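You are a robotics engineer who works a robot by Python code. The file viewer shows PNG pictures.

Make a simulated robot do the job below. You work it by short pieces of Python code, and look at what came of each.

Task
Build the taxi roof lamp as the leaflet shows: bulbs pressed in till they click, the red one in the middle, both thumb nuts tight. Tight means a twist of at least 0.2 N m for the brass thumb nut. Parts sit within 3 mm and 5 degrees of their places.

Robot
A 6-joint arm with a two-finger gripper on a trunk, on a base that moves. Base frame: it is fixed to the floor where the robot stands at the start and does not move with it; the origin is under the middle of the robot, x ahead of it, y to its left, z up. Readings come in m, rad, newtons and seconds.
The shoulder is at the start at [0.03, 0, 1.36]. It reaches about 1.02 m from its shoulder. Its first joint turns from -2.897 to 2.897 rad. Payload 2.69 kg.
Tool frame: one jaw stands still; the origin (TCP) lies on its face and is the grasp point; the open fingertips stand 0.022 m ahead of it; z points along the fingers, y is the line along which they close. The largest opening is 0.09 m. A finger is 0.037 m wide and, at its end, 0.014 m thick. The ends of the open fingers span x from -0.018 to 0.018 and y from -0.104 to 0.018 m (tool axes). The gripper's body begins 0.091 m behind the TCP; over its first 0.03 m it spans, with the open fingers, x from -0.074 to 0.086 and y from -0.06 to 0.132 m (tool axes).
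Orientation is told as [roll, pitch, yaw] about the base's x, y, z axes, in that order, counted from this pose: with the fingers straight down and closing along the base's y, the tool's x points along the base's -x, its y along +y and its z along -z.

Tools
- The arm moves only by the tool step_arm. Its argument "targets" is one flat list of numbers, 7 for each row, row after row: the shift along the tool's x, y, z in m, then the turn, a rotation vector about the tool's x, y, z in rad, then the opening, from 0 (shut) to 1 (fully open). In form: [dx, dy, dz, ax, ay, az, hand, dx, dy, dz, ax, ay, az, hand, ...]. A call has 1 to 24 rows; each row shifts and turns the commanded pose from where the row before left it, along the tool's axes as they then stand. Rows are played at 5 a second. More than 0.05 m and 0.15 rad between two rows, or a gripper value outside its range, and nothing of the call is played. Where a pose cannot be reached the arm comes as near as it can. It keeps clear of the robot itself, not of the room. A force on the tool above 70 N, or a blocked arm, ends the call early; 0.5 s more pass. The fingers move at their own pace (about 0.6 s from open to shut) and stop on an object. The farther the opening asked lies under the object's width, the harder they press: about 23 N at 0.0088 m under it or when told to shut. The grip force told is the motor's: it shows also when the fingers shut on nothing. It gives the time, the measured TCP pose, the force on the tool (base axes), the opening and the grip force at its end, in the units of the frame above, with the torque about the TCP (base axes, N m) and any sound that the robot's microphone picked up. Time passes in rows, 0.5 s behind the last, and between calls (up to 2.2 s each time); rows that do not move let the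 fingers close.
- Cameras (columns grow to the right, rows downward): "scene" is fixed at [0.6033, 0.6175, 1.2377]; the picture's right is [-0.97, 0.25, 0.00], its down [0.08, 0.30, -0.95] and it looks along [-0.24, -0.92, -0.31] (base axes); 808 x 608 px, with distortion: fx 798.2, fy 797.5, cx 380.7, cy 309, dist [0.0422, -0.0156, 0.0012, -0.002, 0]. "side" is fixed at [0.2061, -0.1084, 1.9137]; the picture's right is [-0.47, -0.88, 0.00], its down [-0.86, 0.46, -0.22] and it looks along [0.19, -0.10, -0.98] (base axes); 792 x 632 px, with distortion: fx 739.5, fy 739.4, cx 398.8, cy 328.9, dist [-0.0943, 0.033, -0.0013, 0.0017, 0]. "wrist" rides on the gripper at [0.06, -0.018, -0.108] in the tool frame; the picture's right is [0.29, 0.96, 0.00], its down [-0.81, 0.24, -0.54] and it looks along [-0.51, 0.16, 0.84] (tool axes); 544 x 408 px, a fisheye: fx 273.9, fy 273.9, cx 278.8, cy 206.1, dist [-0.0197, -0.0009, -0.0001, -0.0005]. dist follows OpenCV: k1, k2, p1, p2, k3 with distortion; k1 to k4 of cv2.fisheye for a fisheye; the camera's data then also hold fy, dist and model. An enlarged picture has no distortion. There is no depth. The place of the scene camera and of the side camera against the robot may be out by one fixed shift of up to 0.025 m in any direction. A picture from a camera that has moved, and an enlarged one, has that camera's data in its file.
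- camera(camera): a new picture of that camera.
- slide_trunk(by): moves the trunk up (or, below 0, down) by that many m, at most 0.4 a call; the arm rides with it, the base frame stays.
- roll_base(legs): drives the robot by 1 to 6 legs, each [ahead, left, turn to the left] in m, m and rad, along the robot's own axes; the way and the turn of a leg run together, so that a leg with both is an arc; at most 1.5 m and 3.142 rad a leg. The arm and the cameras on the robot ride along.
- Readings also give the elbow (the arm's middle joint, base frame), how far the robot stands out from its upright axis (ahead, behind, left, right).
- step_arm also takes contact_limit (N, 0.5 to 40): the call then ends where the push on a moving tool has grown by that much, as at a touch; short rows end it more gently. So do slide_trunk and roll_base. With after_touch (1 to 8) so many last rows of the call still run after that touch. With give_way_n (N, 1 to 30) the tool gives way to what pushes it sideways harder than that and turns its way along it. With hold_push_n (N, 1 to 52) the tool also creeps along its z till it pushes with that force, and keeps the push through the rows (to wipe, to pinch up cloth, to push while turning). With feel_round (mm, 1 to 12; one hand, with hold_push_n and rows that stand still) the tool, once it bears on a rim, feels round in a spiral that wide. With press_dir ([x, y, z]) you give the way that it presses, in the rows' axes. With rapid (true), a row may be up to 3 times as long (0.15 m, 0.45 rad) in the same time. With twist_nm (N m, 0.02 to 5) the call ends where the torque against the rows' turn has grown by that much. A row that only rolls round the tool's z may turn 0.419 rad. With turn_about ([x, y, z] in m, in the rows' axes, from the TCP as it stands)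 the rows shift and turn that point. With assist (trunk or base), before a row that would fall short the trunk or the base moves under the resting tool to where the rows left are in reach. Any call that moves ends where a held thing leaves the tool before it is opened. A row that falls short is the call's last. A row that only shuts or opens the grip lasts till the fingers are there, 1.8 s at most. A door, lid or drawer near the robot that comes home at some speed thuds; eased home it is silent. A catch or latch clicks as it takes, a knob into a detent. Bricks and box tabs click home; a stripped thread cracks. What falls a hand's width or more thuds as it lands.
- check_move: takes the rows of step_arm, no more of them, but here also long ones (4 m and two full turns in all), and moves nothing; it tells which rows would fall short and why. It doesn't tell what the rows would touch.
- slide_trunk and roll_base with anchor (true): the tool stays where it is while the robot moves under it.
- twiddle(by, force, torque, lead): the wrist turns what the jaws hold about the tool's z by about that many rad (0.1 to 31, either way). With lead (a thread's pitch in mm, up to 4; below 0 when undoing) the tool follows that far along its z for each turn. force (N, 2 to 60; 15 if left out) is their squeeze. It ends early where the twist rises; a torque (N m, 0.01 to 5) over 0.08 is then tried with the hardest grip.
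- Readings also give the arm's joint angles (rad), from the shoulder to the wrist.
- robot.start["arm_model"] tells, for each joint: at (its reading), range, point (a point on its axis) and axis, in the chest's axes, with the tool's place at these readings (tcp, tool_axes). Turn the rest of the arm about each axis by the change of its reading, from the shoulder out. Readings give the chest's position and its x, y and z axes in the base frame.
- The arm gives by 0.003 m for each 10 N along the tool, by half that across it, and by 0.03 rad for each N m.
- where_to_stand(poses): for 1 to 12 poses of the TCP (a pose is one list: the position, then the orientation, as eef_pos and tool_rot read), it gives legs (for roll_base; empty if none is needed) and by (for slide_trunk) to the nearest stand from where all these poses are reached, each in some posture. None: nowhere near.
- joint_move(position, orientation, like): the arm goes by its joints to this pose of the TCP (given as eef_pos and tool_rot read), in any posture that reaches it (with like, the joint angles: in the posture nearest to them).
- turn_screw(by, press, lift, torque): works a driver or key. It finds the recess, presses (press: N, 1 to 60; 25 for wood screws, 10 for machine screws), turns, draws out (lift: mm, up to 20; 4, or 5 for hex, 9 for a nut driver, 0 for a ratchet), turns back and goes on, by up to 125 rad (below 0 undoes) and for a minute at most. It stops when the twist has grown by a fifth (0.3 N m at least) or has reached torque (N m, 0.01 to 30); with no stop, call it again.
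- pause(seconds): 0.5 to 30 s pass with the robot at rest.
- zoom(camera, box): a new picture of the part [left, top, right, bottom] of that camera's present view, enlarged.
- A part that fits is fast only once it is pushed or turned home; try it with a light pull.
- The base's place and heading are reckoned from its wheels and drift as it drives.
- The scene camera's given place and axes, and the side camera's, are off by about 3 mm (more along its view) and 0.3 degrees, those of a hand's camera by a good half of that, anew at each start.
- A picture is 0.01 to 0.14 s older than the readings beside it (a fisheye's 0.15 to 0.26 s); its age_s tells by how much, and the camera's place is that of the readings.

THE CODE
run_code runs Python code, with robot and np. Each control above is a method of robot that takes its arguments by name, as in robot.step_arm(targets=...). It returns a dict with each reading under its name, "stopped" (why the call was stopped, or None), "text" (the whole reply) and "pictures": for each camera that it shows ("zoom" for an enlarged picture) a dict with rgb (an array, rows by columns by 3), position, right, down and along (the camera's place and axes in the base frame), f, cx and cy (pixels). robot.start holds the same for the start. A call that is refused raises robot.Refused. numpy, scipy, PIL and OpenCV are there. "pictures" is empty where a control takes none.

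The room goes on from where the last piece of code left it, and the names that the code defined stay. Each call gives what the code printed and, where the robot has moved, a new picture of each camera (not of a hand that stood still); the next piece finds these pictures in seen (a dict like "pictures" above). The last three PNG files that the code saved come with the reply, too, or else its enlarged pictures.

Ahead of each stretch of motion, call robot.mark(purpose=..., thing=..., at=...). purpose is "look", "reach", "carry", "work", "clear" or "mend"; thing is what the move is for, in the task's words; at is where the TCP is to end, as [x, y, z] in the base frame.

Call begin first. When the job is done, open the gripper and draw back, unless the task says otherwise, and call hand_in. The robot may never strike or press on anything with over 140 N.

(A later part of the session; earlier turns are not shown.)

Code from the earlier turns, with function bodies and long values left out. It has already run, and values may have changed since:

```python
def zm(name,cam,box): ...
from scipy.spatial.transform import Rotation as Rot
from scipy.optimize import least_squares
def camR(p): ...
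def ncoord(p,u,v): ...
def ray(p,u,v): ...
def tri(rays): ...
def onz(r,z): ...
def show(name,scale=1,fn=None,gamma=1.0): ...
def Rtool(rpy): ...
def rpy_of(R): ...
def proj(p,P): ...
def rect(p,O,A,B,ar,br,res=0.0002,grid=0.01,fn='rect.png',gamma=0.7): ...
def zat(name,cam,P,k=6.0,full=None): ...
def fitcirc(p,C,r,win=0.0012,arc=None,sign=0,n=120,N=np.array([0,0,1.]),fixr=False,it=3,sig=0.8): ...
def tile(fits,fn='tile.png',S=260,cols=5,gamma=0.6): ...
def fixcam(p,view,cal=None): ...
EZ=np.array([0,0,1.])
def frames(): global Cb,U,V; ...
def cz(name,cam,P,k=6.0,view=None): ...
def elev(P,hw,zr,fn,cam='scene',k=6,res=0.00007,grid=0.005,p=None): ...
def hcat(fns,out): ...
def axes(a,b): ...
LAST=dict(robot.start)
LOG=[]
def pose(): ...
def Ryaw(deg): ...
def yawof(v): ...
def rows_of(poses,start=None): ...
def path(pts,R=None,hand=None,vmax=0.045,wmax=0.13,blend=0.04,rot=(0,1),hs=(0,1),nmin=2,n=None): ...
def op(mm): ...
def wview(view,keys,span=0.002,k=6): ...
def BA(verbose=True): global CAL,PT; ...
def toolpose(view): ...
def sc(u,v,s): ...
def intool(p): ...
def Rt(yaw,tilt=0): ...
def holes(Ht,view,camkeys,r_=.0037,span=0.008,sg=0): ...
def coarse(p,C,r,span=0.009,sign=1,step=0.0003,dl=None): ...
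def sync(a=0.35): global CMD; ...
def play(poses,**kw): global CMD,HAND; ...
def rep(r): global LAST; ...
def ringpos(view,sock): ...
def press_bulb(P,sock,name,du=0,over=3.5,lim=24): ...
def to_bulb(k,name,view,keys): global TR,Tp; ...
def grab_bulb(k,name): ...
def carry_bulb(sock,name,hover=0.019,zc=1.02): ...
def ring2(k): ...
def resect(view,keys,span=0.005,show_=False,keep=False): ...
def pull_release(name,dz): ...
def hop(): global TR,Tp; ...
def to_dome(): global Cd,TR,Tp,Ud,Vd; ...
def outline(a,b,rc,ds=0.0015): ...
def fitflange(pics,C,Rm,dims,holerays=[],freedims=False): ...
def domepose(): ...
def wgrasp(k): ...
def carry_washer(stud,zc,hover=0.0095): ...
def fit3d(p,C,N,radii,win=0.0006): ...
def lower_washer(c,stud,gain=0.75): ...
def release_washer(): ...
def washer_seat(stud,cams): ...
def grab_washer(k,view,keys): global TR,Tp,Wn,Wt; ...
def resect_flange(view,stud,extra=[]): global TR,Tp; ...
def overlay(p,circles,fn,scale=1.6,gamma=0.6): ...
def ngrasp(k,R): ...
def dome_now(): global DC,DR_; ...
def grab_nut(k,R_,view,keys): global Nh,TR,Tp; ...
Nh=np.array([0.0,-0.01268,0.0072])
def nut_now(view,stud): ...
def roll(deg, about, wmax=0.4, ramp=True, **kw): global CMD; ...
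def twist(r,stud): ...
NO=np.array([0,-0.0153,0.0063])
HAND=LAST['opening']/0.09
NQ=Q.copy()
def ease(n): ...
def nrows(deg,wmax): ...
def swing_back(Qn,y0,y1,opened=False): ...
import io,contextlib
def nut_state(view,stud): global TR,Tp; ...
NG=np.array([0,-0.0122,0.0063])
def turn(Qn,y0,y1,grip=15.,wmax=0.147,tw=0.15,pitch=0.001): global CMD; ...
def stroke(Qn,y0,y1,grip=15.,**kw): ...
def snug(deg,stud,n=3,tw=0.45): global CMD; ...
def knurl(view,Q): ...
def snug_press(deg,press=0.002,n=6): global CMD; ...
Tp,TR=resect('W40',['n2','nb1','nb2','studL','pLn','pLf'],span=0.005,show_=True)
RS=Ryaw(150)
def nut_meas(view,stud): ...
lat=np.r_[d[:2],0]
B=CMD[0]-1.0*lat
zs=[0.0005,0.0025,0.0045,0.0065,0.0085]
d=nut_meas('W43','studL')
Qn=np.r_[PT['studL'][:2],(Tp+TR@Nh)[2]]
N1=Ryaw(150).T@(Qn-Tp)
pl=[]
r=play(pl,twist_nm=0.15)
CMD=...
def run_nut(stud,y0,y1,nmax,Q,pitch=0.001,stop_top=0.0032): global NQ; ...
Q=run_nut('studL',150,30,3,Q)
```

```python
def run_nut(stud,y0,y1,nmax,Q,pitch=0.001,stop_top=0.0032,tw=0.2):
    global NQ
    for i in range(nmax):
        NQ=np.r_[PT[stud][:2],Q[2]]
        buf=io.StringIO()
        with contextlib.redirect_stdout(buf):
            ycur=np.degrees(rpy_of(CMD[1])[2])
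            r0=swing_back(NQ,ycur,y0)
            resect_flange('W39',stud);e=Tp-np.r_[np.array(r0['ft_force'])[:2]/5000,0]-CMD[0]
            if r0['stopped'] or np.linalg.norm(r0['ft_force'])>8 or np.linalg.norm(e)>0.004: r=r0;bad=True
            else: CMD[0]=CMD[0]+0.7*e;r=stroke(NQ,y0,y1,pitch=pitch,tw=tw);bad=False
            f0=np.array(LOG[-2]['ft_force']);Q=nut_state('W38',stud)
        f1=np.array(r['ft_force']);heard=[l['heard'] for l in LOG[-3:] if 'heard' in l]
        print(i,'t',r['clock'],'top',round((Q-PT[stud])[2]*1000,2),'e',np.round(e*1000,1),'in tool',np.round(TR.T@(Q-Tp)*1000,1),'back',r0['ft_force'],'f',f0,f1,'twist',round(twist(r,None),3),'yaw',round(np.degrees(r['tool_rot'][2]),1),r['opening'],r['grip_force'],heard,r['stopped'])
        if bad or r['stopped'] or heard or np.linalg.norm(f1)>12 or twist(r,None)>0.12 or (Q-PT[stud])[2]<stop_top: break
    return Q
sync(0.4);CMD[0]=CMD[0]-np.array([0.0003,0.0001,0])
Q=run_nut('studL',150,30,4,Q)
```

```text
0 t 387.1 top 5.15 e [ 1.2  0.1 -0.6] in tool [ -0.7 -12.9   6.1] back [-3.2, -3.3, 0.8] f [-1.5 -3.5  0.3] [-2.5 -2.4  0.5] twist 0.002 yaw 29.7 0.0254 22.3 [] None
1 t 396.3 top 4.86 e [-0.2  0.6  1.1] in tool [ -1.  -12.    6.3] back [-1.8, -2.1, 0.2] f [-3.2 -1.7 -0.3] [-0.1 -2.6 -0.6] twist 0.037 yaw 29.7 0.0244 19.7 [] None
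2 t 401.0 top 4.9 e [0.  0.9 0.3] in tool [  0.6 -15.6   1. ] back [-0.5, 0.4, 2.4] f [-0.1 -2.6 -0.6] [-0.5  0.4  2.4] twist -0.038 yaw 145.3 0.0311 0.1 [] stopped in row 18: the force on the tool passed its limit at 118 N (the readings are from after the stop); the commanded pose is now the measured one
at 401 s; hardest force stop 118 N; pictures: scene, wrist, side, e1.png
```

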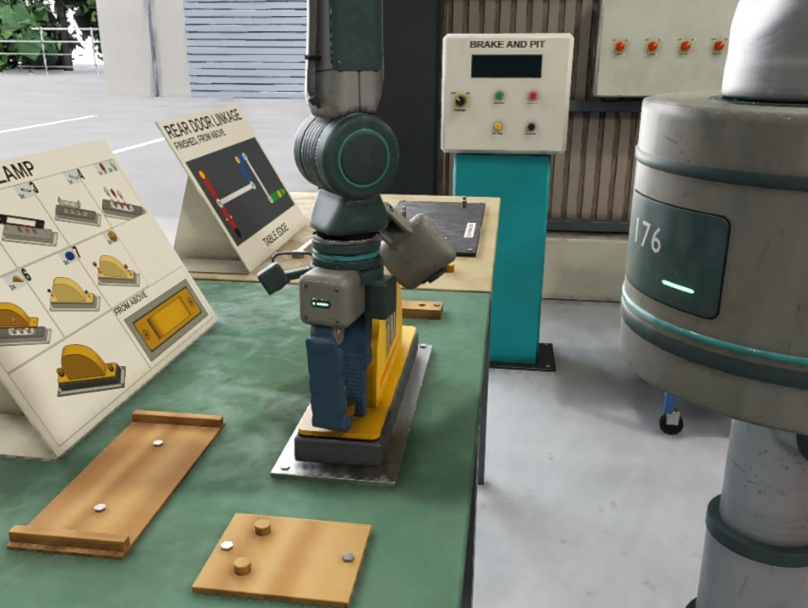

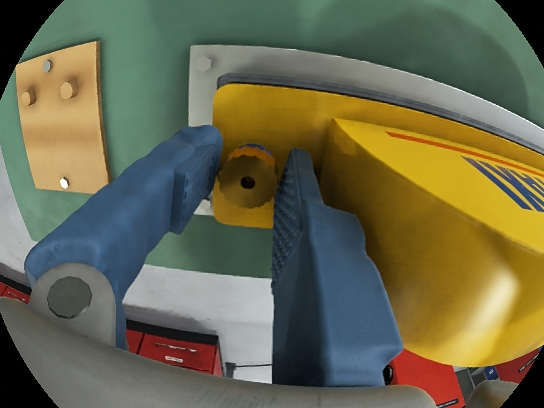

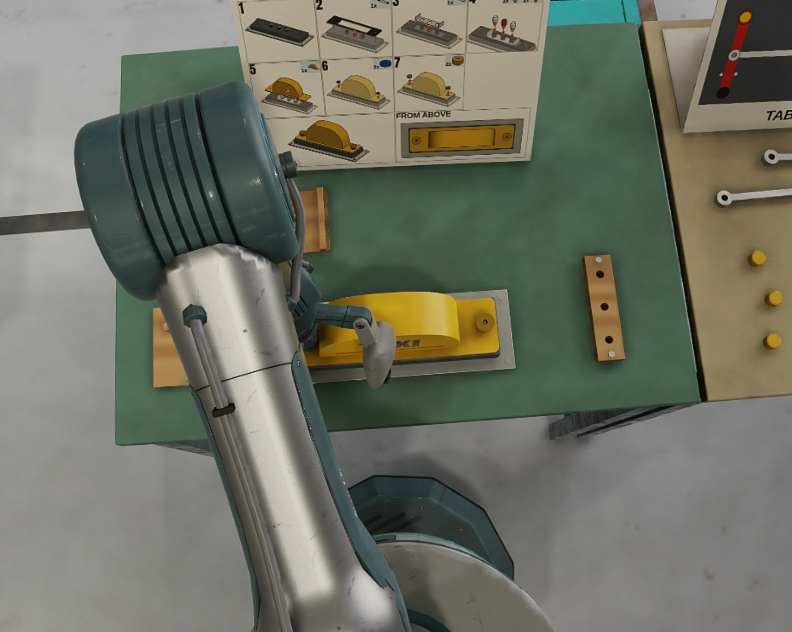

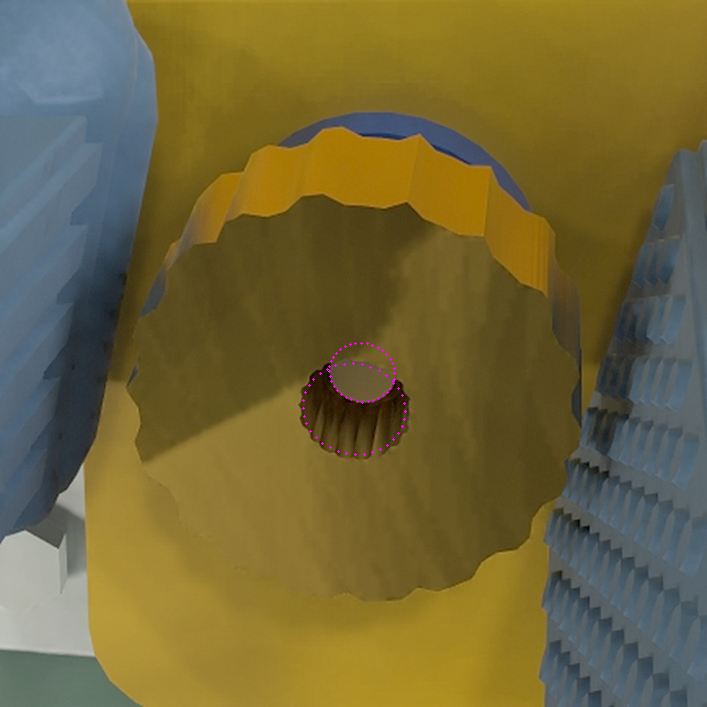

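```python
print(LAST['text'])
for l in LOG[-22:]:
    print(l['clock'],l['eef_pos'],l['tool_rot'],l['joint angles'],l.get('chest') or [ (k,l[k]) for k in l if 'chest' in k or 'trunk' in k][:2], (l['stopped'] or '')[:30])
print(robot.start['arm_model'])
print(NO,NG,Q,NQ,CMD[0],Tp)
```

```text
clock: 401.0
eef_pos: [0.4483, -0.0825, 0.9126]
tool_rot: [0.003, 0.004, 2.536]
ft_force: [-0.5, 0.4, 2.4]
torque: [0.01, 0.02, -0.03]
opening: 0.0311
grip_force: 0.1
joint angles: [0.192, 1.07, 0.0, 2.053, -0.422, 0.014, -2.302]
elbow: [0.3963, -0.0695, 1.5259]
joints allow a turn about the tool's z of: [6.283, -2.618]
trunk travel left (down, up): [-0.435, 0.105]
robot x, y, heading: [0.002, 0.0012, 0.004]
stands out: [0.531, 0.27, 0.27, 0.27]
chest position: [0.0045, 0.0002, 1.3663]
chest axes: [[1.0, 0.0001, -0.0032], [-0.0001, 1.0, 0.0005], [0.0032, -0.0005, 1.0]]
stops so far: 1, the hardest at 118 N
stopped in row 18: the force on the tool passed its limit at 118 N (the readings are from after the stop); the commanded pose is now the measured one
333.1 [0.485, 0.0462, 0.8789] [0.006, 0.005, 2.271] [-0.105, 1.152, 0.0, 1.911, -0.07, 0.077, -2.096] [('trunk travel left (down, up)', [-0.428, 0.112]), ('chest position', [0.0055, -0.001, 1.3592])] 
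335.7 [0.4525, -0.0815, 0.9365] [0.0, -0.003, 2.616] [0.19, 0.997, 0.0, 2.075, 0.017, 0.068, -2.824] [('trunk travel left (down, up)', [-0.428, 0.112]), ('chest position', [0.0035, -0.0006, 1.3588])] 
336.5 [0.4515, -0.0789, 0.9318] [0.0, -0.003, 2.616] [0.185, 1.007, 0.0, 2.075, 0.021, 0.056, -2.822] [('trunk travel left (down, up)', [-0.428, 0.112]), ('chest position', [0.0036, -0.0006, 1.3588])] 
337.8 [0.4511, -0.0792, 0.929] [-0.002, -0.001, 2.616] [0.188, 1.014, 0.0, 2.075, 0.017, 0.049, -2.82] [('trunk travel left (down, up)', [-0.428, 0.112]), ('chest position', [0.0035, -0.0006, 1.3588])] stopped in row 4: the force on
339.5 [0.4518, -0.0793, 0.9203] [0.0, -0.001, 2.614] [0.187, 1.033, 0.0, 2.065, -0.014, 0.042, -2.787] [('trunk travel left (down, up)', [-0.428, 0.112]), ('chest position', [0.0034, -0.001, 1.3589])] stopped in row 5: the force on
343.2 [0.4534, -0.0585, 0.9204] [-0.001, -0.004, 0.529] [0.138, 1.033, 0.0, 2.073, 0.075, 0.026, -0.742] [('trunk travel left (down, up)', [-0.428, 0.112]), ('chest position', [0.004, -0.0008, 1.3588])] 
347.5 [0.4498, -0.0797, 0.9187] [0.001, 0.003, 2.623] [0.187, 1.037, 0.0, 2.068, -0.093, 0.031, -2.717] [('trunk travel left (down, up)', [-0.428, 0.112]), ('chest position', [0.0047, -0.001, 1.3595])] 
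348.8 [0.45, -0.0793, 0.919] [0.004, -0.002, 2.625] [0.185, 1.037, 0.0, 2.063, -0.093, 0.04, -2.717] [('trunk travel left (down, up)', [-0.428, 0.112]), ('chest position', [0.0044, -0.0011, 1.3596])] 
353.9 [0.453, -0.059, 0.9199] [-0.004, -0.009, 0.527] [0.136, 1.035, 0.0, 2.075, 0.145, 0.016, -0.808] [('trunk travel left (down, up)', [-0.428, 0.112]), ('chest position', [0.005, -0.0016, 1.3607])] 
359.3 [0.4519, -0.0808, 0.9205] [-0.002, 0.008, 2.624] [0.187, 1.042, 0.0, 2.066, -0.122, 0.024, -2.688] [('trunk travel left (down, up)', [-0.429, 0.111]), ('chest position', [0.004, -0.0008, 1.36])] 
360.6 [0.4521, -0.0803, 0.9205] [0.005, 0.003, 2.619] [0.185, 1.042, 0.0, 2.063, -0.129, 0.031, -2.676] [('trunk travel left (down, up)', [-0.429, 0.111]), ('chest position', [0.0041, -0.0009, 1.36])] 
365.4 [0.4533, -0.0576, 0.9182] [-0.004, -0.009, 0.527] [0.138, 1.04, 0.0, 2.073, 0.229, 0.016, -0.894] [('trunk travel left (down, up)', [-0.429, 0.111]), ('chest position', [0.005, -0.0007, 1.3599])] 
370.2 [0.4489, -0.0801, 0.9197] [0.003, 0.005, 2.619] [0.185, 1.045, 0.0, 2.065, -0.178, 0.024, -2.627] [('trunk travel left (down, up)', [-0.43, 0.11]), ('chest position', [0.0048, -0.0009, 1.3624])] 
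371.7 [0.4505, -0.0799, 0.9203] [0.005, 0.004, 2.619] [0.183, 1.045, 0.0, 2.061, -0.187, 0.03, -2.616] [('trunk travel left (down, up)', [-0.432, 0.108]), ('chest position', [0.0045, -0.0008, 1.3624])] 
377.4 [0.4541, -0.0583, 0.9193] [-0.006, -0.008, 0.566] [0.136, 1.045, 0.0, 2.066, -0.056, 0.016, -0.648] [('trunk travel left (down, up)', [-0.432, 0.108]), ('chest position', [0.005, -0.0004, 1.3624])] stopped in row 16: the torque 
381.8 [0.4517, -0.0815, 0.9189] [0.004, -0.002, 2.617] [0.187, 1.052, 0.0, 2.049, -0.112, 0.042, -2.693] [('trunk travel left (down, up)', [-0.432, 0.108]), ('chest position', [0.0032, -0.0011, 1.3629])] 
383.5 [0.4518, -0.0812, 0.9189] [0.001, 0.0, 2.619] [0.188, 1.051, 0.0, 2.053, -0.059, 0.035, -2.747] [('trunk travel left (down, up)', [-0.432, 0.108]), ('chest position', [0.0047, -0.0015, 1.364])] 
387.1 [0.4514, -0.0588, 0.9183] [0.007, -0.003, 0.518] [0.143, 1.051, 0.0, 2.061, 0.29, 0.03, -0.951] [('trunk travel left (down, up)', [-0.432, 0.108]), ('chest position', [0.0048, -0.0018, 1.3626])] 
391.4 [0.4506, -0.0816, 0.9189] [0.003, -0.001, 2.617] [0.188, 1.051, 0.0, 2.054, -0.08, 0.035, -2.724] [('trunk travel left (down, up)', [-0.433, 0.107]), ('chest position', [0.004, -0.0005, 1.3631])] 
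392.7 [0.4518, -0.0809, 0.9195] [0.001, 0.001, 2.617] [0.187, 1.052, 0.0, 2.054, -0.105, 0.031, -2.7] [('trunk travel left (down, up)', [-0.433, 0.107]), ('chest position', [0.0042, -0.0003, 1.363])] 
396.3 [0.4514, -0.0598, 0.9182] [0.001, -0.009, 0.518] [0.143, 1.052, 0.0, 2.066, 0.346, 0.014, -1.005] [('trunk travel left (down, up)', [-0.433, 0.107]), ('chest position', [0.0055, -0.0012, 1.3639])] 
401.0 [0.4483, -0.0825, 0.9126] [0.003, 0.004, 2.536] [0.192, 1.07, 0.0, 2.053, -0.422, 0.014, -2.302] [('trunk travel left (down, up)', [-0.435, 0.105]), ('chest position', [0.0045, 0.0002, 1.3663])] stopped in row 18: the force o
{'at': [1.67866, 0.57631, 0.0, 2.10312, 0.00017, 0.46042, -1.67901], 'range': [[-2.86234, 2.86234], [-1.46608, 2.05949], [0.0, 0.0], [0.03491, 2.56563], [-2.86234, 2.86234], [-2.00713, 2.00713], [-3.00197, 3.00197]], 'point': [[0.0299, 0.0031, -0.1725], [0.0298, 0.0035, 0.0007], [0.0227, -0.0622, 0.1029], [0.0024, -0.2484, 0.3199], [-0.0071, -0.3369, 0.2305], [-0.0193, -0.4503, 0.0029], [-0.0193, -0.4506, -0.0671]], 'axis': [[0.0001, -0.0026, -1.0], [0.9942, -0.1077, 0.0004], [0.0, 0.0, 0.0], [0.9942, -0.1077, 0.0004], [-0.0479, -0.4456, -0.894], [0.9942, -0.1078, 0.0005], [0.0, -0.0043, -1.0]], 'slides': [False, False, False, False, False, False, False], 'tcp': [-0.0193, -0.4514, -0.2351], 'tool_axes': [[-1.0, -0.0001, 0.0], [-0.0001, 1.0, -0.0043], [0.0, -0.0043, -1.0]]}
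[ 0.     -0.0153  0.0063] [ 0.     -0.0122  0.0063] [ 0.4576 -0.069   0.9119] [ 0.4576 -0.0691  0.9119] [ 0.4483 -0.0825  0.9126] [ 0.4482 -0.0815  0.9129]
at 401 s; pictures: none, as the robot has not moved
```

```python
AM=robot.start['arm_model']
def fk(q):
    R=np.eye(3);t=np.zeros(3)
    for a,p_,ax,qq in zip(AM['at'],AM['point'],AM['axis'],q):
        Ri=Rot.from_rotvec(np.array(ax)*(qq-a)).as_matrix();p_=np.array(p_)
        t=t+R@(p_-Ri@p_);R=R@Ri
    return t+R@np.array(AM['tcp']),R@np.array(AM['tool_axes']).T
q0=np.array(LAST['joint angles']);ch=np.array(LAST['chest position'])
print(fk(q0)[0]+ch,LAST['eef_pos'])
def ik(P,R,ch,q):
    idx=[0,1,3,4,5,6]
    def res(x):
        qq=np.zeros(7);qq[idx]=x;p_,R_=fk(qq);return np.r_[p_+ch-P,0.3*Rot.from_matrix(R_@R.T).as_rotvec()]
    s=least_squares(res,np.array(q)[idx]);return s.x,s.cost
for dz in(0,-0.05,-0.1,-0.15,-0.2,-0.25):
    for y in(150,30):
        R=Ryaw(y);print(dz,y,np.round(ik(NQ-R@NG,R,ch+dz*EZ,[0.19,0.9,0,2.05,0,0.2,-2.8 if y==150 else -0.7])[0],3))
p=cz('a','scene',PT['studL']+0.0*EZ,k=5);show('a',1.2,gamma=0.7)
p=cz('b','side',Cb,k=3);show('b',1.2,gamma=0.8)
zm('tw','wrist',[190,60,400,260]);show('tw',1.3,gamma=0.8)
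```

```text
[ 0.4491 -0.0794  0.9157] [0.4483, -0.0825, 0.9126]
0 150 [ 0.196  1.065  2.045  0.079  0.032 -2.893]
0 30 [ 0.147  1.064  2.056  0.112  0.023 -0.782]
-0.05 150 [ 0.196  0.938  2.109  0.026  0.095 -2.841]
-0.05 30 [ 0.147  0.936  2.12   0.029  0.086 -0.7  ]
-0.1 150 [ 0.197  0.811  2.156  0.014  0.175 -2.829]
-0.1 30 [ 0.147  0.808  2.167  0.015  0.167 -0.686]
-0.15 150 [ 0.197  0.685  2.186  0.009  0.271 -2.824]
-0.15 30 [ 0.148  0.681  2.197  0.01   0.264 -0.681]
-0.2 150 [ 0.197  0.563  2.199  0.007  0.38  -2.822]
-0.2 30 [ 0.148  0.558  2.21   0.007  0.374 -0.678]
-0.25 150 [ 0.198  0.447  2.194  0.005  0.501 -2.82 ]
-0.25 30 [ 0.148  0.442  2.205  0.005  0.495 -0.677]
at 401 s; pictures: v_a.png, v_b.png, v_tw.png
```

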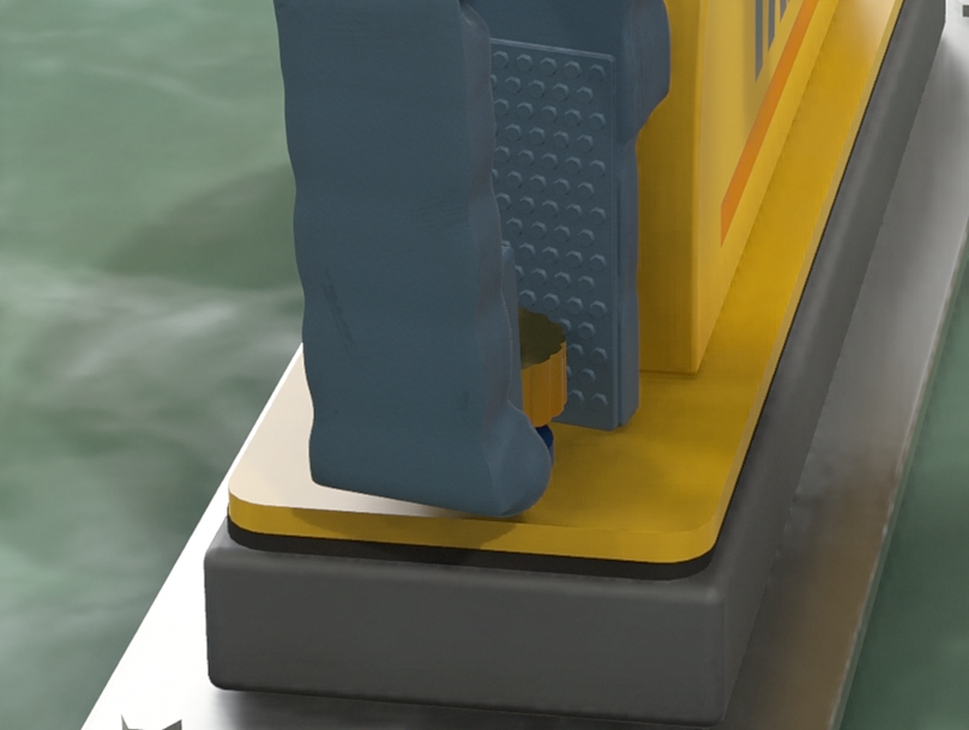

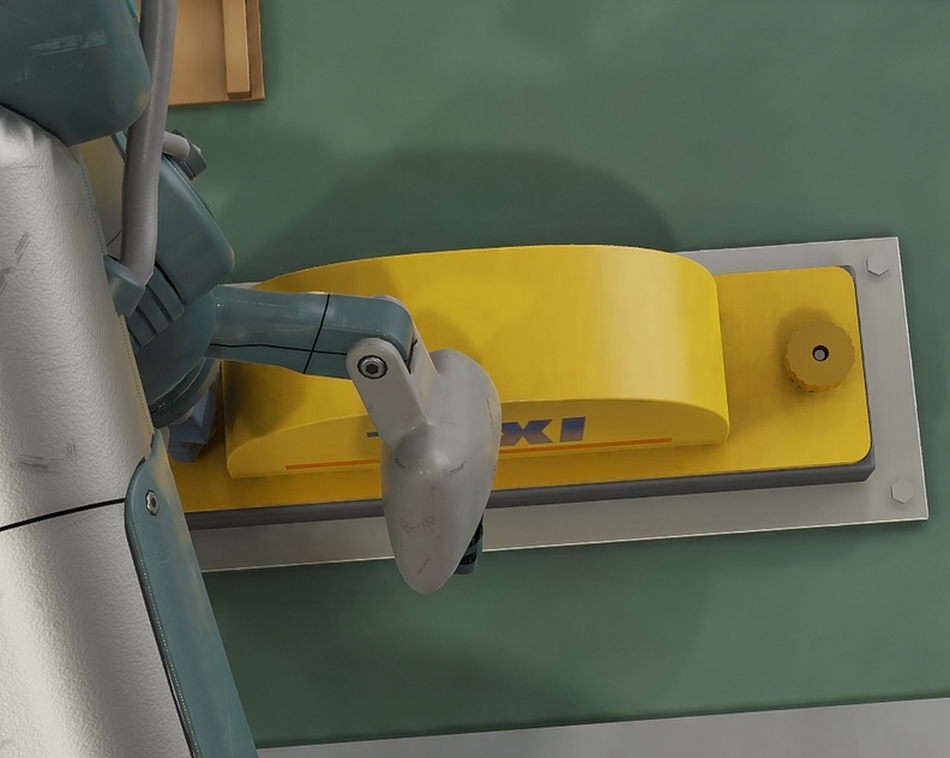

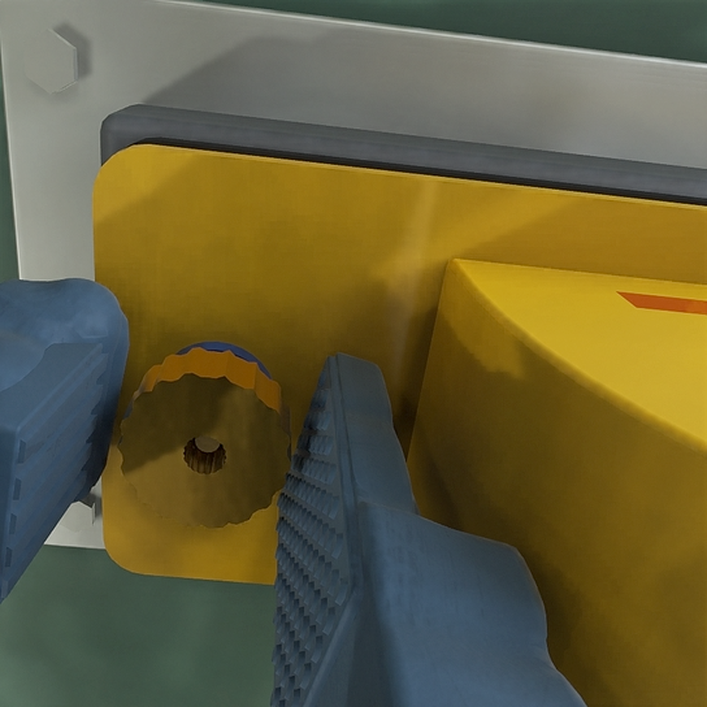

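```python
robot.mark(purpose='mend',thing='thumb nut',at=(pose()[0]+0.04*EZ).tolist())
r=robot.slide_trunk(by=0.04);rep(r);print(r['text'])
```

```text
{'stopped': None, 'clock': 402.1, 'eef_pos': [0.4488, -0.0832, 0.9526], 'tool_rot': [0.001, 0.004, 2.536], 'ft_force': [-0.2, 0.6, 0.3], 'torque': [0.01, -0.01, 0.0], 'opening': 0.0311, 'grip_force': 0.2}
  extra {'stops so far': '1, the hardest at 118 N'}
clock: 402.1
eef_pos: [0.4488, -0.0832, 0.9526]
tool_rot: [0.001, 0.004, 2.536]
ft_force: [-0.2, 0.6, 0.3]
torque: [0.01, -0.01, 0.0]
opening: 0.0311
grip_force: 0.2
joint angles: [0.192, 1.068, 0.0, 2.053, -0.258, 0.016, -2.47]
elbow: [0.3985, -0.0728, 1.5633]
trunk travel left (down, up): [-0.475, 0.065]
robot x, y, heading: [0.002, 0.0012, 0.004]
stands out: [0.532, 0.27, 0.27, 0.27]
chest position: [0.0056, -0.0007, 1.4048]
chest axes: [[1.0, 0.0, -0.0034], [0.0, 1.0, 0.0006], [0.0034, -0.0006, 1.0]]
stops so far: 1, the hardest at 118 N
at 402 s; pictures: scene, wrist, side
```

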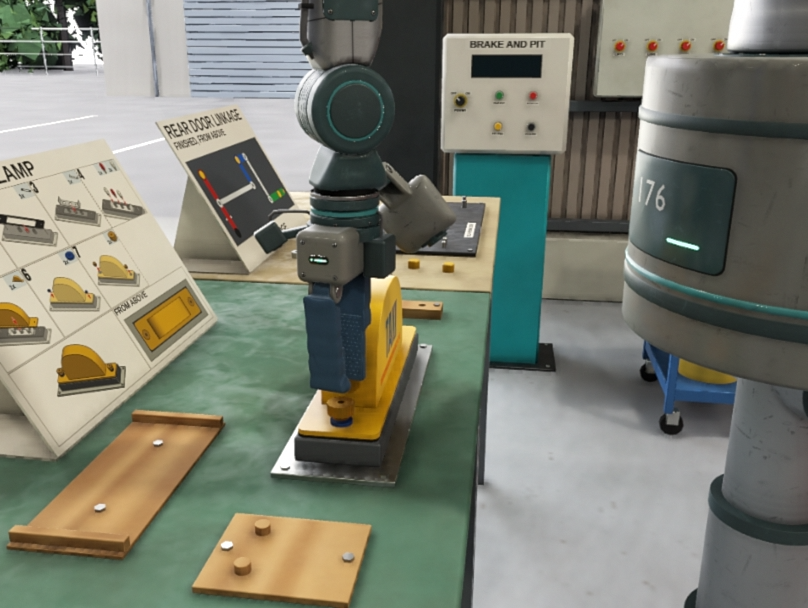

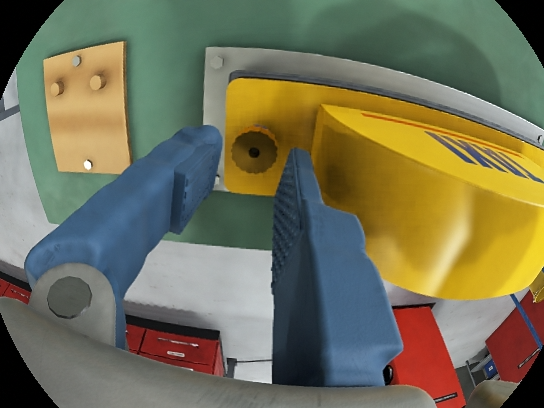

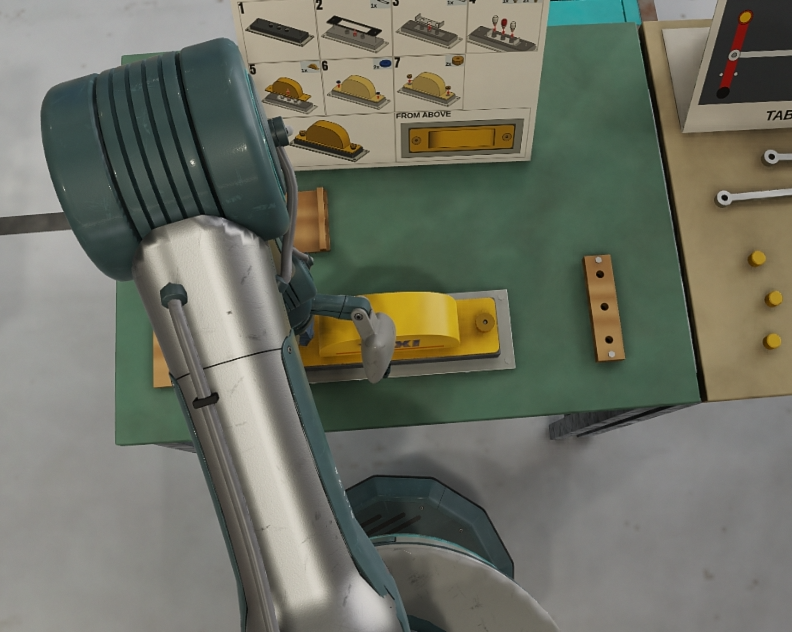

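```python
robot.mark(purpose='mend',thing='thumb nut',at=pose()[0].tolist())
try:
    r=robot.slide_trunk(by=-0.24,anchor=True,contact_limit=10)
except robot.Refused as e:
    print('refused',e);r=None
if r: rep(r);print(r['text'])
p=cz('a','scene',PT['studL']+0.0*EZ,k=6);show('a',1.2,gamma=0.7)
```

```text
{'stopped': None, 'clock': 417.5, 'eef_pos': [0.4479, -0.0826, 0.9527], 'tool_rot': [0.003, 0.004, 2.536], 'ft_force': [-0.2, 0.4, -0.1], 'torque': [0.01, 0.0, -0.01], 'opening': 0.0311, 'grip_force': 0.1}
  extra {'stops so far': '1, the hardest at 118 N'}
clock: 417.5
eef_pos: [0.4479, -0.0826, 0.9527]
tool_rot: [0.003, 0.004, 2.536]
ft_force: [-0.2, 0.4, -0.1]
torque: [0.01, 0.0, -0.01]
opening: 0.0311
grip_force: 0.1
joint angles: [0.192, 0.473, 0.0, 2.206, -0.01, 0.456, -2.716]
elbow: [0.2445, -0.0431, 1.5103]
trunk travel left (down, up): [-0.234, 0.306]
robot x, y, heading: [0.002, 0.0012, 0.004]
stands out: [0.531, 0.27, 0.27, 0.27]
chest position: [0.0025, -0.0002, 1.1664]
chest axes: [[1.0, 0.0, -0.0026], [0.0, 1.0, 0.0004], [0.0026, -0.0004, 1.0]]
stops so far: 1, the hardest at 118 N
at 418 s; pictures: scene, wrist, side, v_a.png
```

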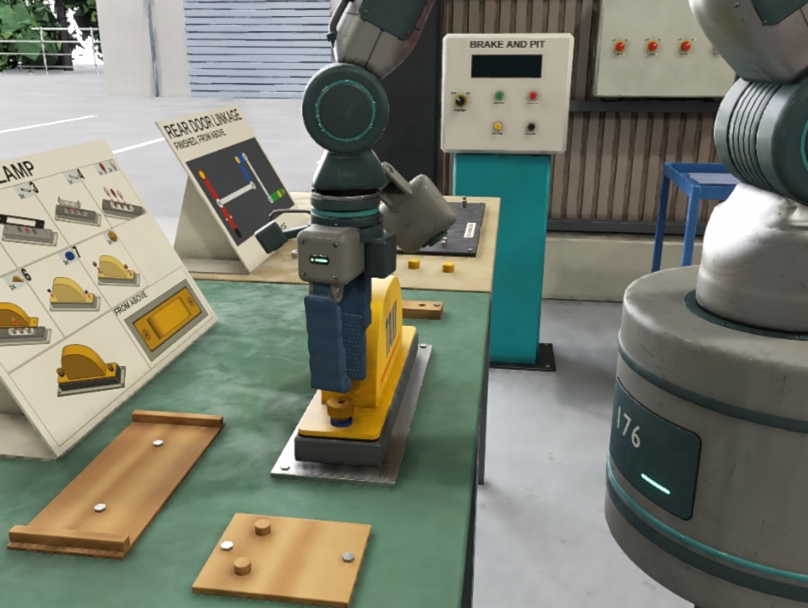

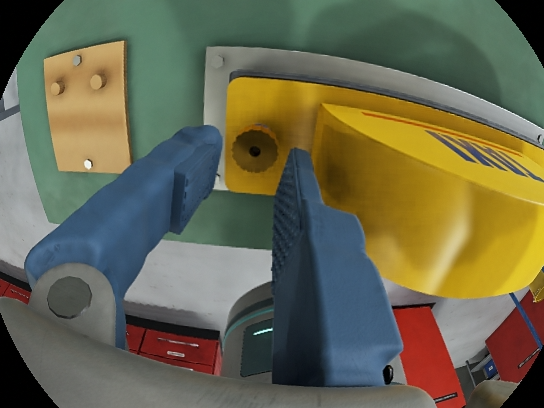

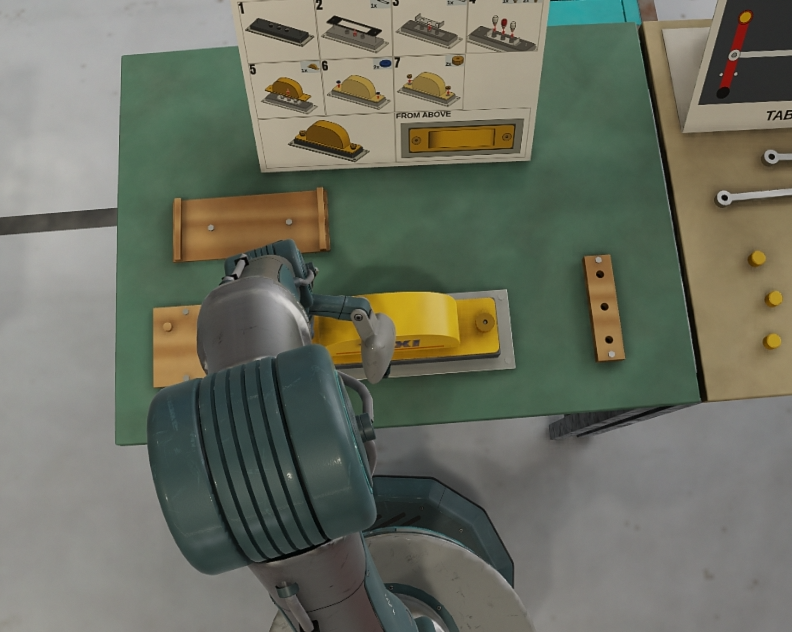

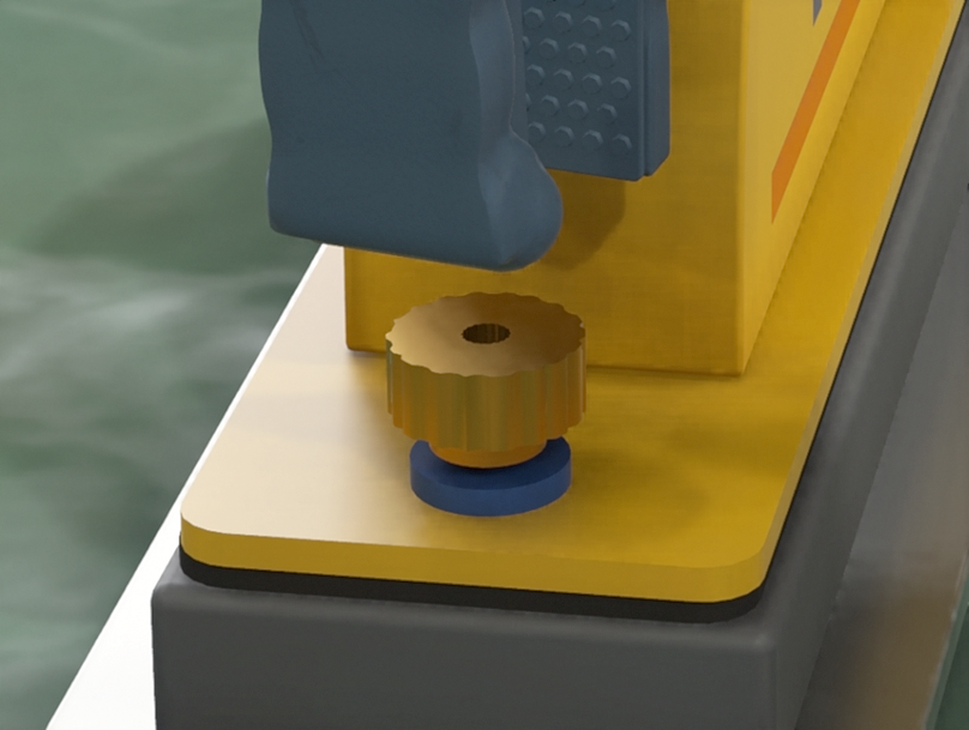

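```python
CMD=list(pose());HAND=op(31.1)
resect_flange('W44','studL');sync(0.4)
Y0=146
R=Ryaw(Y0);NQ=np.r_[PT['studL'][:2],PT['studL'][2]+0.00486]
G=NQ-R@np.array([0,-0.0156,0.0066])
print(np.round((G-CMD[0])*1000,1))
pl=path([G],R=R,hand=op(35),hs=(0,0.3),rot=(0,0.5),vmax=0.012)
robot.mark(purpose='mend',thing='thumb nut',at=G.tolist())
r=play(pl,contact_limit=6)
resect_flange('W44','studL');print('nut in tool',np.round(TR.T@(NQ-Tp)*1000,2))
pl=[]
for t in ease(nrows(120,0.147)):
    R=Ryaw(Y0-118*t);pl.append((NQ-R@NG,R,HAND))
print(robot.check_move(targets=rows_of(pl))['text'])
```

```text
flange n [80, 71] med px 0.09 tool [ 0.4485 -0.0815  0.9527] [0.0017 0.0042 2.5343] vs reading [0.63 1.07 0.01]
[  0.3  -0.5 -34.2]
{'stopped': None, 'clock': 419.3, 'eef_pos': [0.4488, -0.0826, 0.9188], 'tool_rot': [0.004, 0.003, 2.544], 'ft_force': [0.7, -0.5, 0.1], 'torque': [-0.01, 0.0, 0.04], 'opening': 0.0343, 'grip_force': 0.0}
  extra {'stops so far': '1, the hardest at 118 N'}
  err mm [-0.05 -0.6   0.31] mrad [-5.  -0.2 -4.2] j [0.194, 0.555, 0.0, 2.206, -0.01, 0.377, -2.726]
flange n [63, 57] med px 0.09 tool [ 0.449  -0.0825  0.9203] [0.0022 0.0018 2.5426] vs reading [0.18 0.09 1.52]
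nut in tool [ -0.51 -15.96   8.39]
every row is in reach
at 419 s; pictures: scene, wrist, side, 1324_zoom.png, 1328_zoom.png, 1330_zoom.png
```

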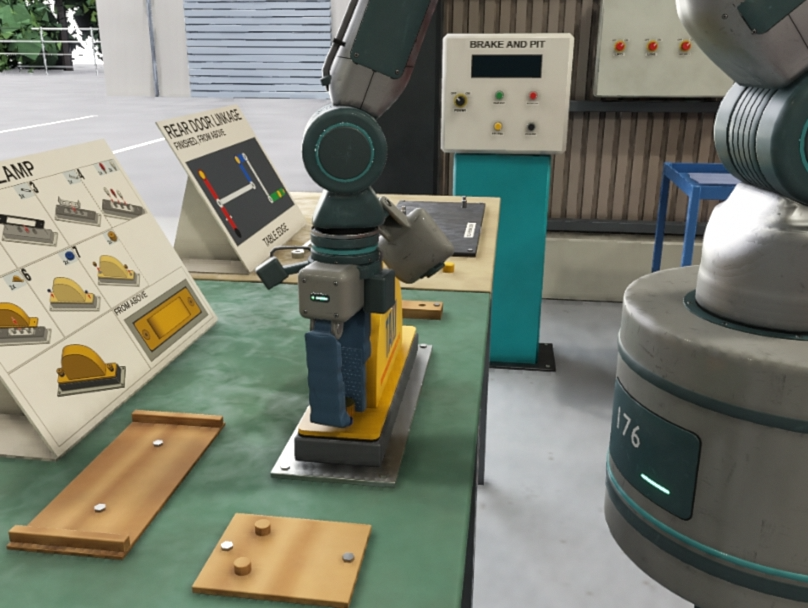

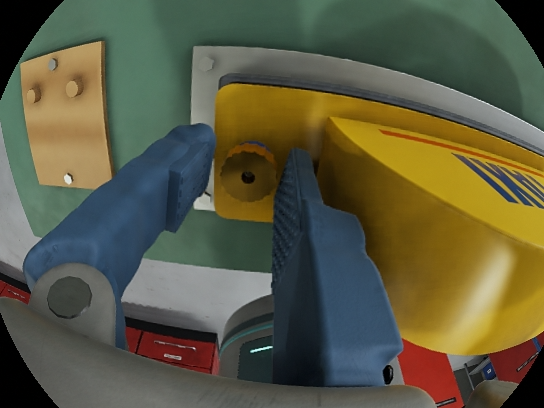

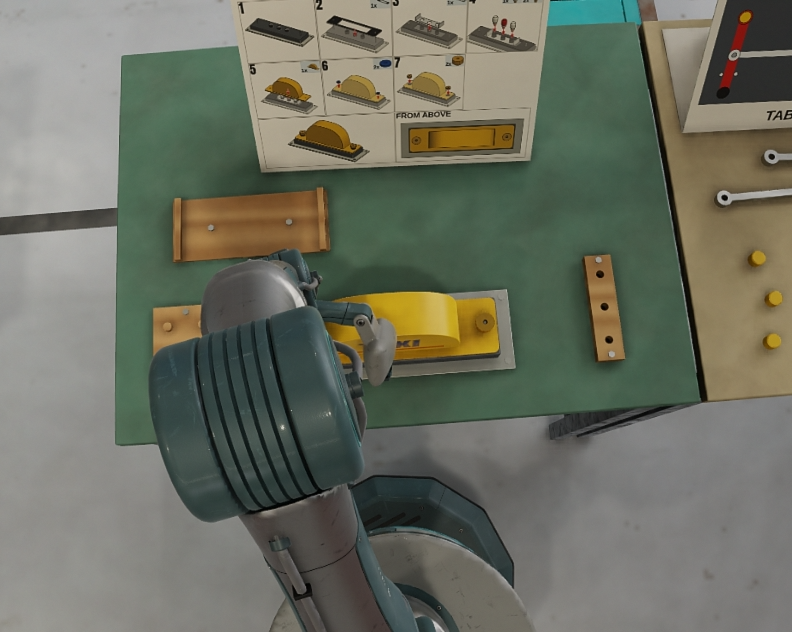

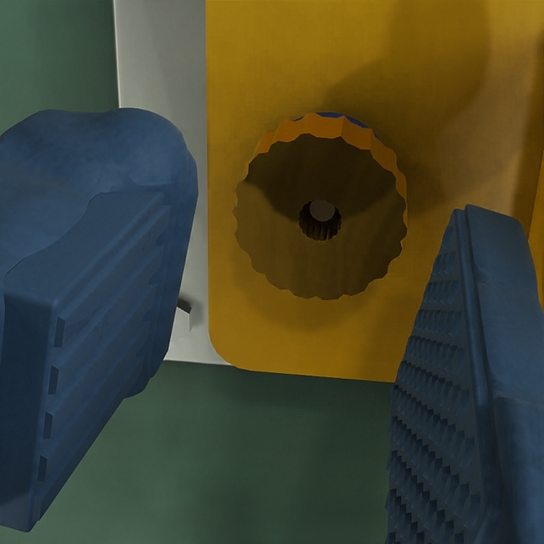

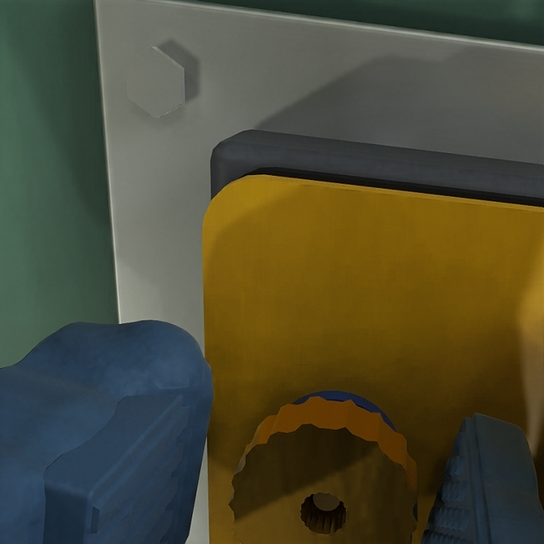

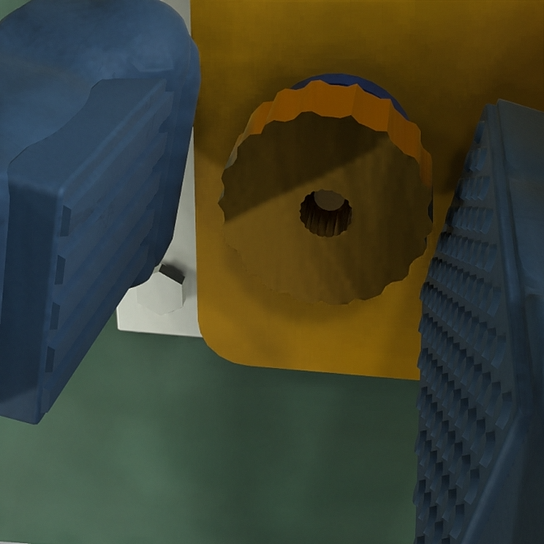

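```python
NG=np.array([0,-0.0124,0.0068]);NO=np.array([0,-0.0153,0.0072])
def swing_back(Qn,y0,y1,opened=False):
    pl=[] if opened else [(CMD[0],CMD[1],op(31.5)),(Qn-Ryaw(y0)@(0.3*NG+0.7*NO),Ryaw(y0),op(31.5))]
    s=ease(nrows(y1-y0,0.147));h=HAND if opened else op(31.5)
    for i,t in enumerate(s):
        R=Ryaw(y0+(y1-y0)*t);N_=NO if i<len(s)-1 else 0.45*NG+0.55*NO
        pl.append((Qn-R@N_,R,h))
    r=play(pl,contact_limit=18)
    if r['stopped']: CMD[1]=pose()[1]
    return r
CMD[0]=CMD[0]+0.7*(Tp-CMD[0])
robot.mark(purpose='work',thing='thumb nut',at=(PT['studL']+0.0028*EZ-Ryaw(30)@NG).tolist())
R=Ryaw(Y0);play([(NQ-R@(0.6*NG+0.4*NO),R,op(30.5)),(NQ-R@NG,R,op(26.5)),(NQ-R@NG,R,op(21)),(NQ-R@NG,R,op(15))])
r=turn(NQ,Y0,30,tw=0.2)
Q=nut_state('W38','studL')
if not r['stopped'] and np.linalg.norm(r['ft_force'])<9:
    Q=run_nut('studL',150,30,1,Q)
    for l in LOG[-3:]: print(l['clock'],l['eef_pos'],l['joint angles'],l['chest position'])
```

```text
{'stopped': None, 'clock': 420.6, 'eef_pos': [0.4497, -0.08, 0.9169], 'tool_rot': [0.0, -0.005, 2.544], 'ft_force': [0.4, 0.9, 1.3], 'torque': [-0.12, 0.07, 0.02], 'opening': 0.026, 'grip_force': 22.7}
  extra {'mean force': [0.45, -0.55, 0.75], 'stops so far': '1, the hardest at 118 N'}
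  err mm [-0.93 -0.66 -1.79] mrad [ 2.8  4.1 -4.2] j [0.188, 0.56, 0.0, 2.201, 0.0, 0.382, -2.733]
{'stopped': None, 'clock': 424.1, 'eef_pos': [0.4526, -0.059, 0.9167], 'tool_rot': [-0.002, 0.005, 0.524], 'ft_force': [3.0, 0.5, -0.4], 'torque': [-0.01, 0.05, 0.09], 'opening': 0.0255, 'grip_force': 21.6}
  extra {'stops so far': '1, the hardest at 118 N'}
  err mm [ 1.23 -0.67 -1.67] mrad [-4.2  3.3  0.4] j [0.136, 0.559, 0.0, 2.204, -0.007, 0.377, -0.654]
  twist 0.054
flange n [29, 52] med px 0.12 tool [ 0.4517 -0.0578  0.9171] [-0.0011  0.0029  0.5243] vs reading [-0.93  1.18  0.44]
nut top [ 0.16 -0.09  4.65] by stud tip 4.61 0.01 [ 0.12 -0.13  0.  ] in tool [  0.49 -12.86   5.47] yaw 30.0
0 t 433.0 top 4.2 e [-0.7  0.3 -2. ] in tool [ -0.1 -12.1   7.1] back [-0.3, -0.3, -0.1] f [ 0.  -1.9  0.2] [ 6.3 -0.7  0.9] twist -0.034 yaw 29.9 0.0247 19.6 [] None
428.4 [0.4495, -0.0825, 0.9165] [0.194, 0.56, 0.0, 2.201, 0.002, 0.379, -2.815] [0.0032, -0.0001, 1.1671]
429.3 [0.4506, -0.0812, 0.9176] [0.185, 0.557, 0.0, 2.204, -0.012, 0.374, -2.791] [0.0033, -0.0004, 1.1671]
433.0 [0.454, -0.0597, 0.919] [0.136, 0.553, 0.0, 2.208, -0.009, 0.377, -0.648] [0.0041, -0.0013, 1.1661]
at 433 s; pictures: scene, wrist, side, e1.png
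```

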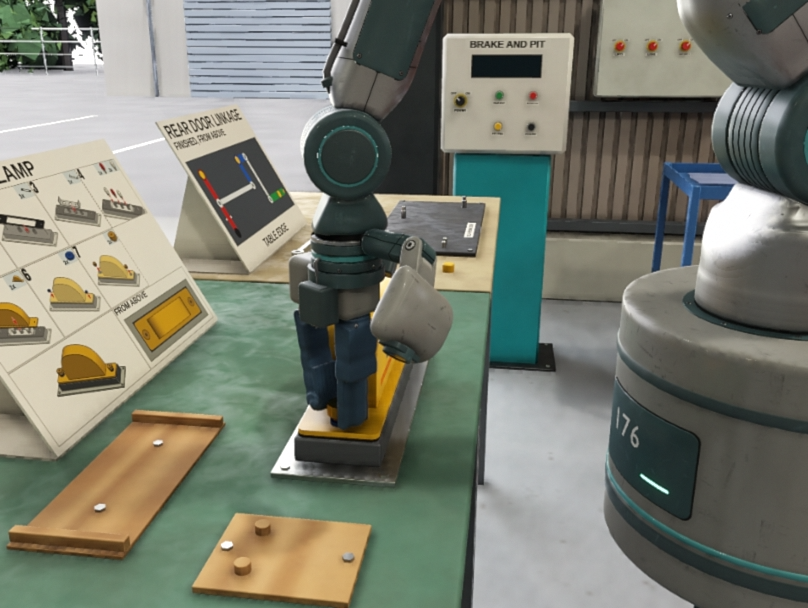

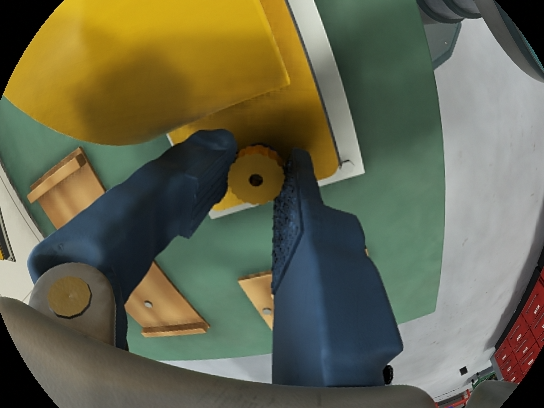

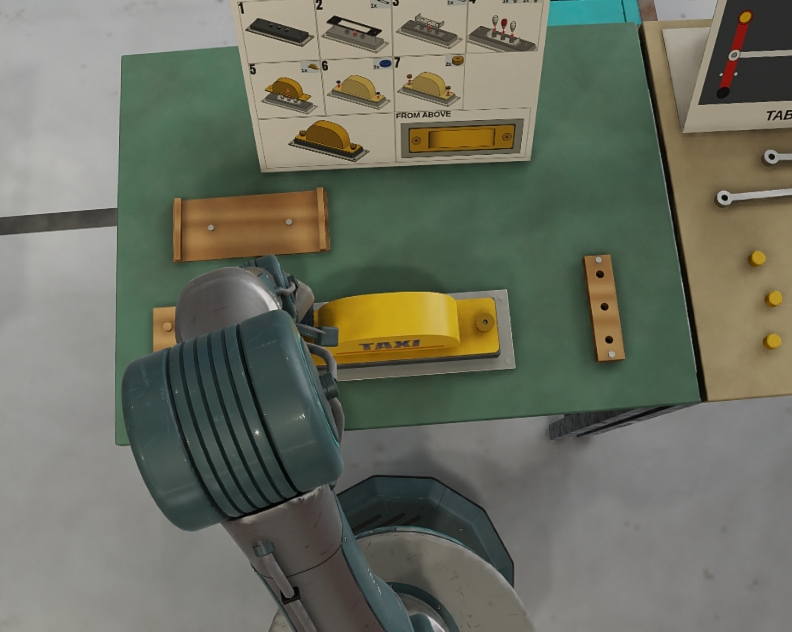

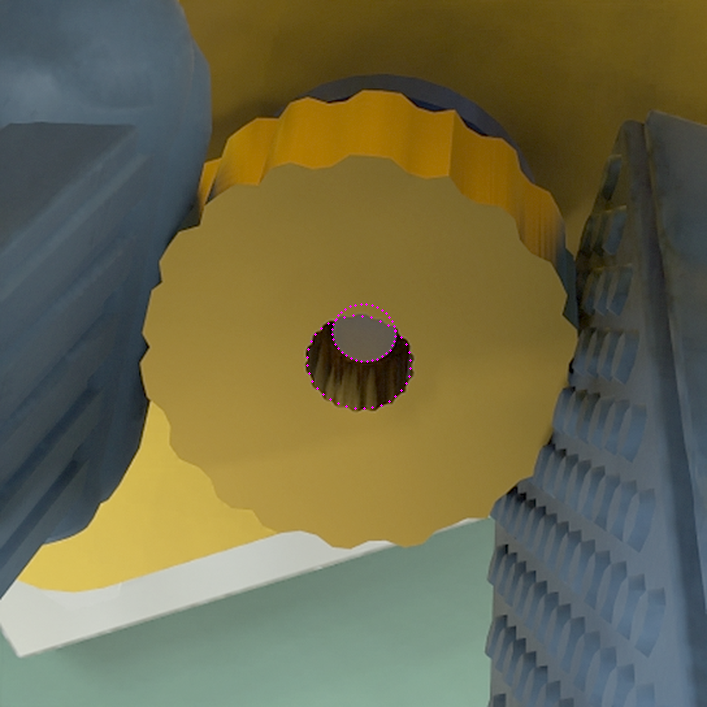

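```python
Q=run_nut('studL',150,30,4,Q,stop_top=0.00305)
for l in LOG[-3:]: print(l['clock'],l['eef_pos'],l['joint angles'],l['chest position'])
p=cz('a','scene',PT['studL']+0.0*EZ,k=6);show('a',1.2,gamma=0.7)
```

```text
0 t 443.2 top 3.84 e [-1.   0.5  1.4] in tool [  0.7 -12.6   7.8] back [-0.8, -0.1, 0.0] f [-3.5 -2.2  4.3] [4.5 1.9 1.8] twist 0.039 yaw 30.4 0.0259 21.6 [] None
1 t 453.2 top 3.67 e [-0.9 -0.2 -0.2] in tool [ -2.  -12.1   7.2] back [0.1, 0.1, -0.2] f [-0.1 -2.3  0.2] [ 2.  -1.4  0.3] twist -0.023 yaw 29.7 0.0245 18.8 [] None
2 t 462.1 top 3.26 e [-1.9  0.1  0.2] in tool [  0.8 -12.6   7. ] back [0.0, 0.0, -0.3] f [-1.1  0.9  0.9] [3.7 2.8 0.3] twist 0.022 yaw 30.1 0.0253 21.7 [] None
3 t 471.4 top 2.96 e [-1.1 -0.7  0.4] in tool [  0.4 -12.9   7.5] back [-0.1, 0.1, 0.4] f [ 0.8 -1.7  0.7] [ 5.3  0.9 -0.2] twist 0.006 yaw 29.9 0.0259 22.1 [] None
466.8 [0.4496, -0.0828, 0.9186] [0.195, 0.555, 0.0, 2.204, 0.005, 0.377, -2.82] [0.0047, -0.0005, 1.1662]
467.7 [0.4505, -0.0801, 0.918] [0.187, 0.559, 0.0, 2.201, -0.007, 0.379, -2.801] [0.0047, -0.0008, 1.1662]
471.4 [0.453, -0.0589, 0.9188] [0.136, 0.555, 0.0, 2.21, -0.003, 0.37, -0.653] [0.004, 0.0013, 1.167]
at 471 s; pictures: scene, wrist, side, e1.png, v_a.png
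```

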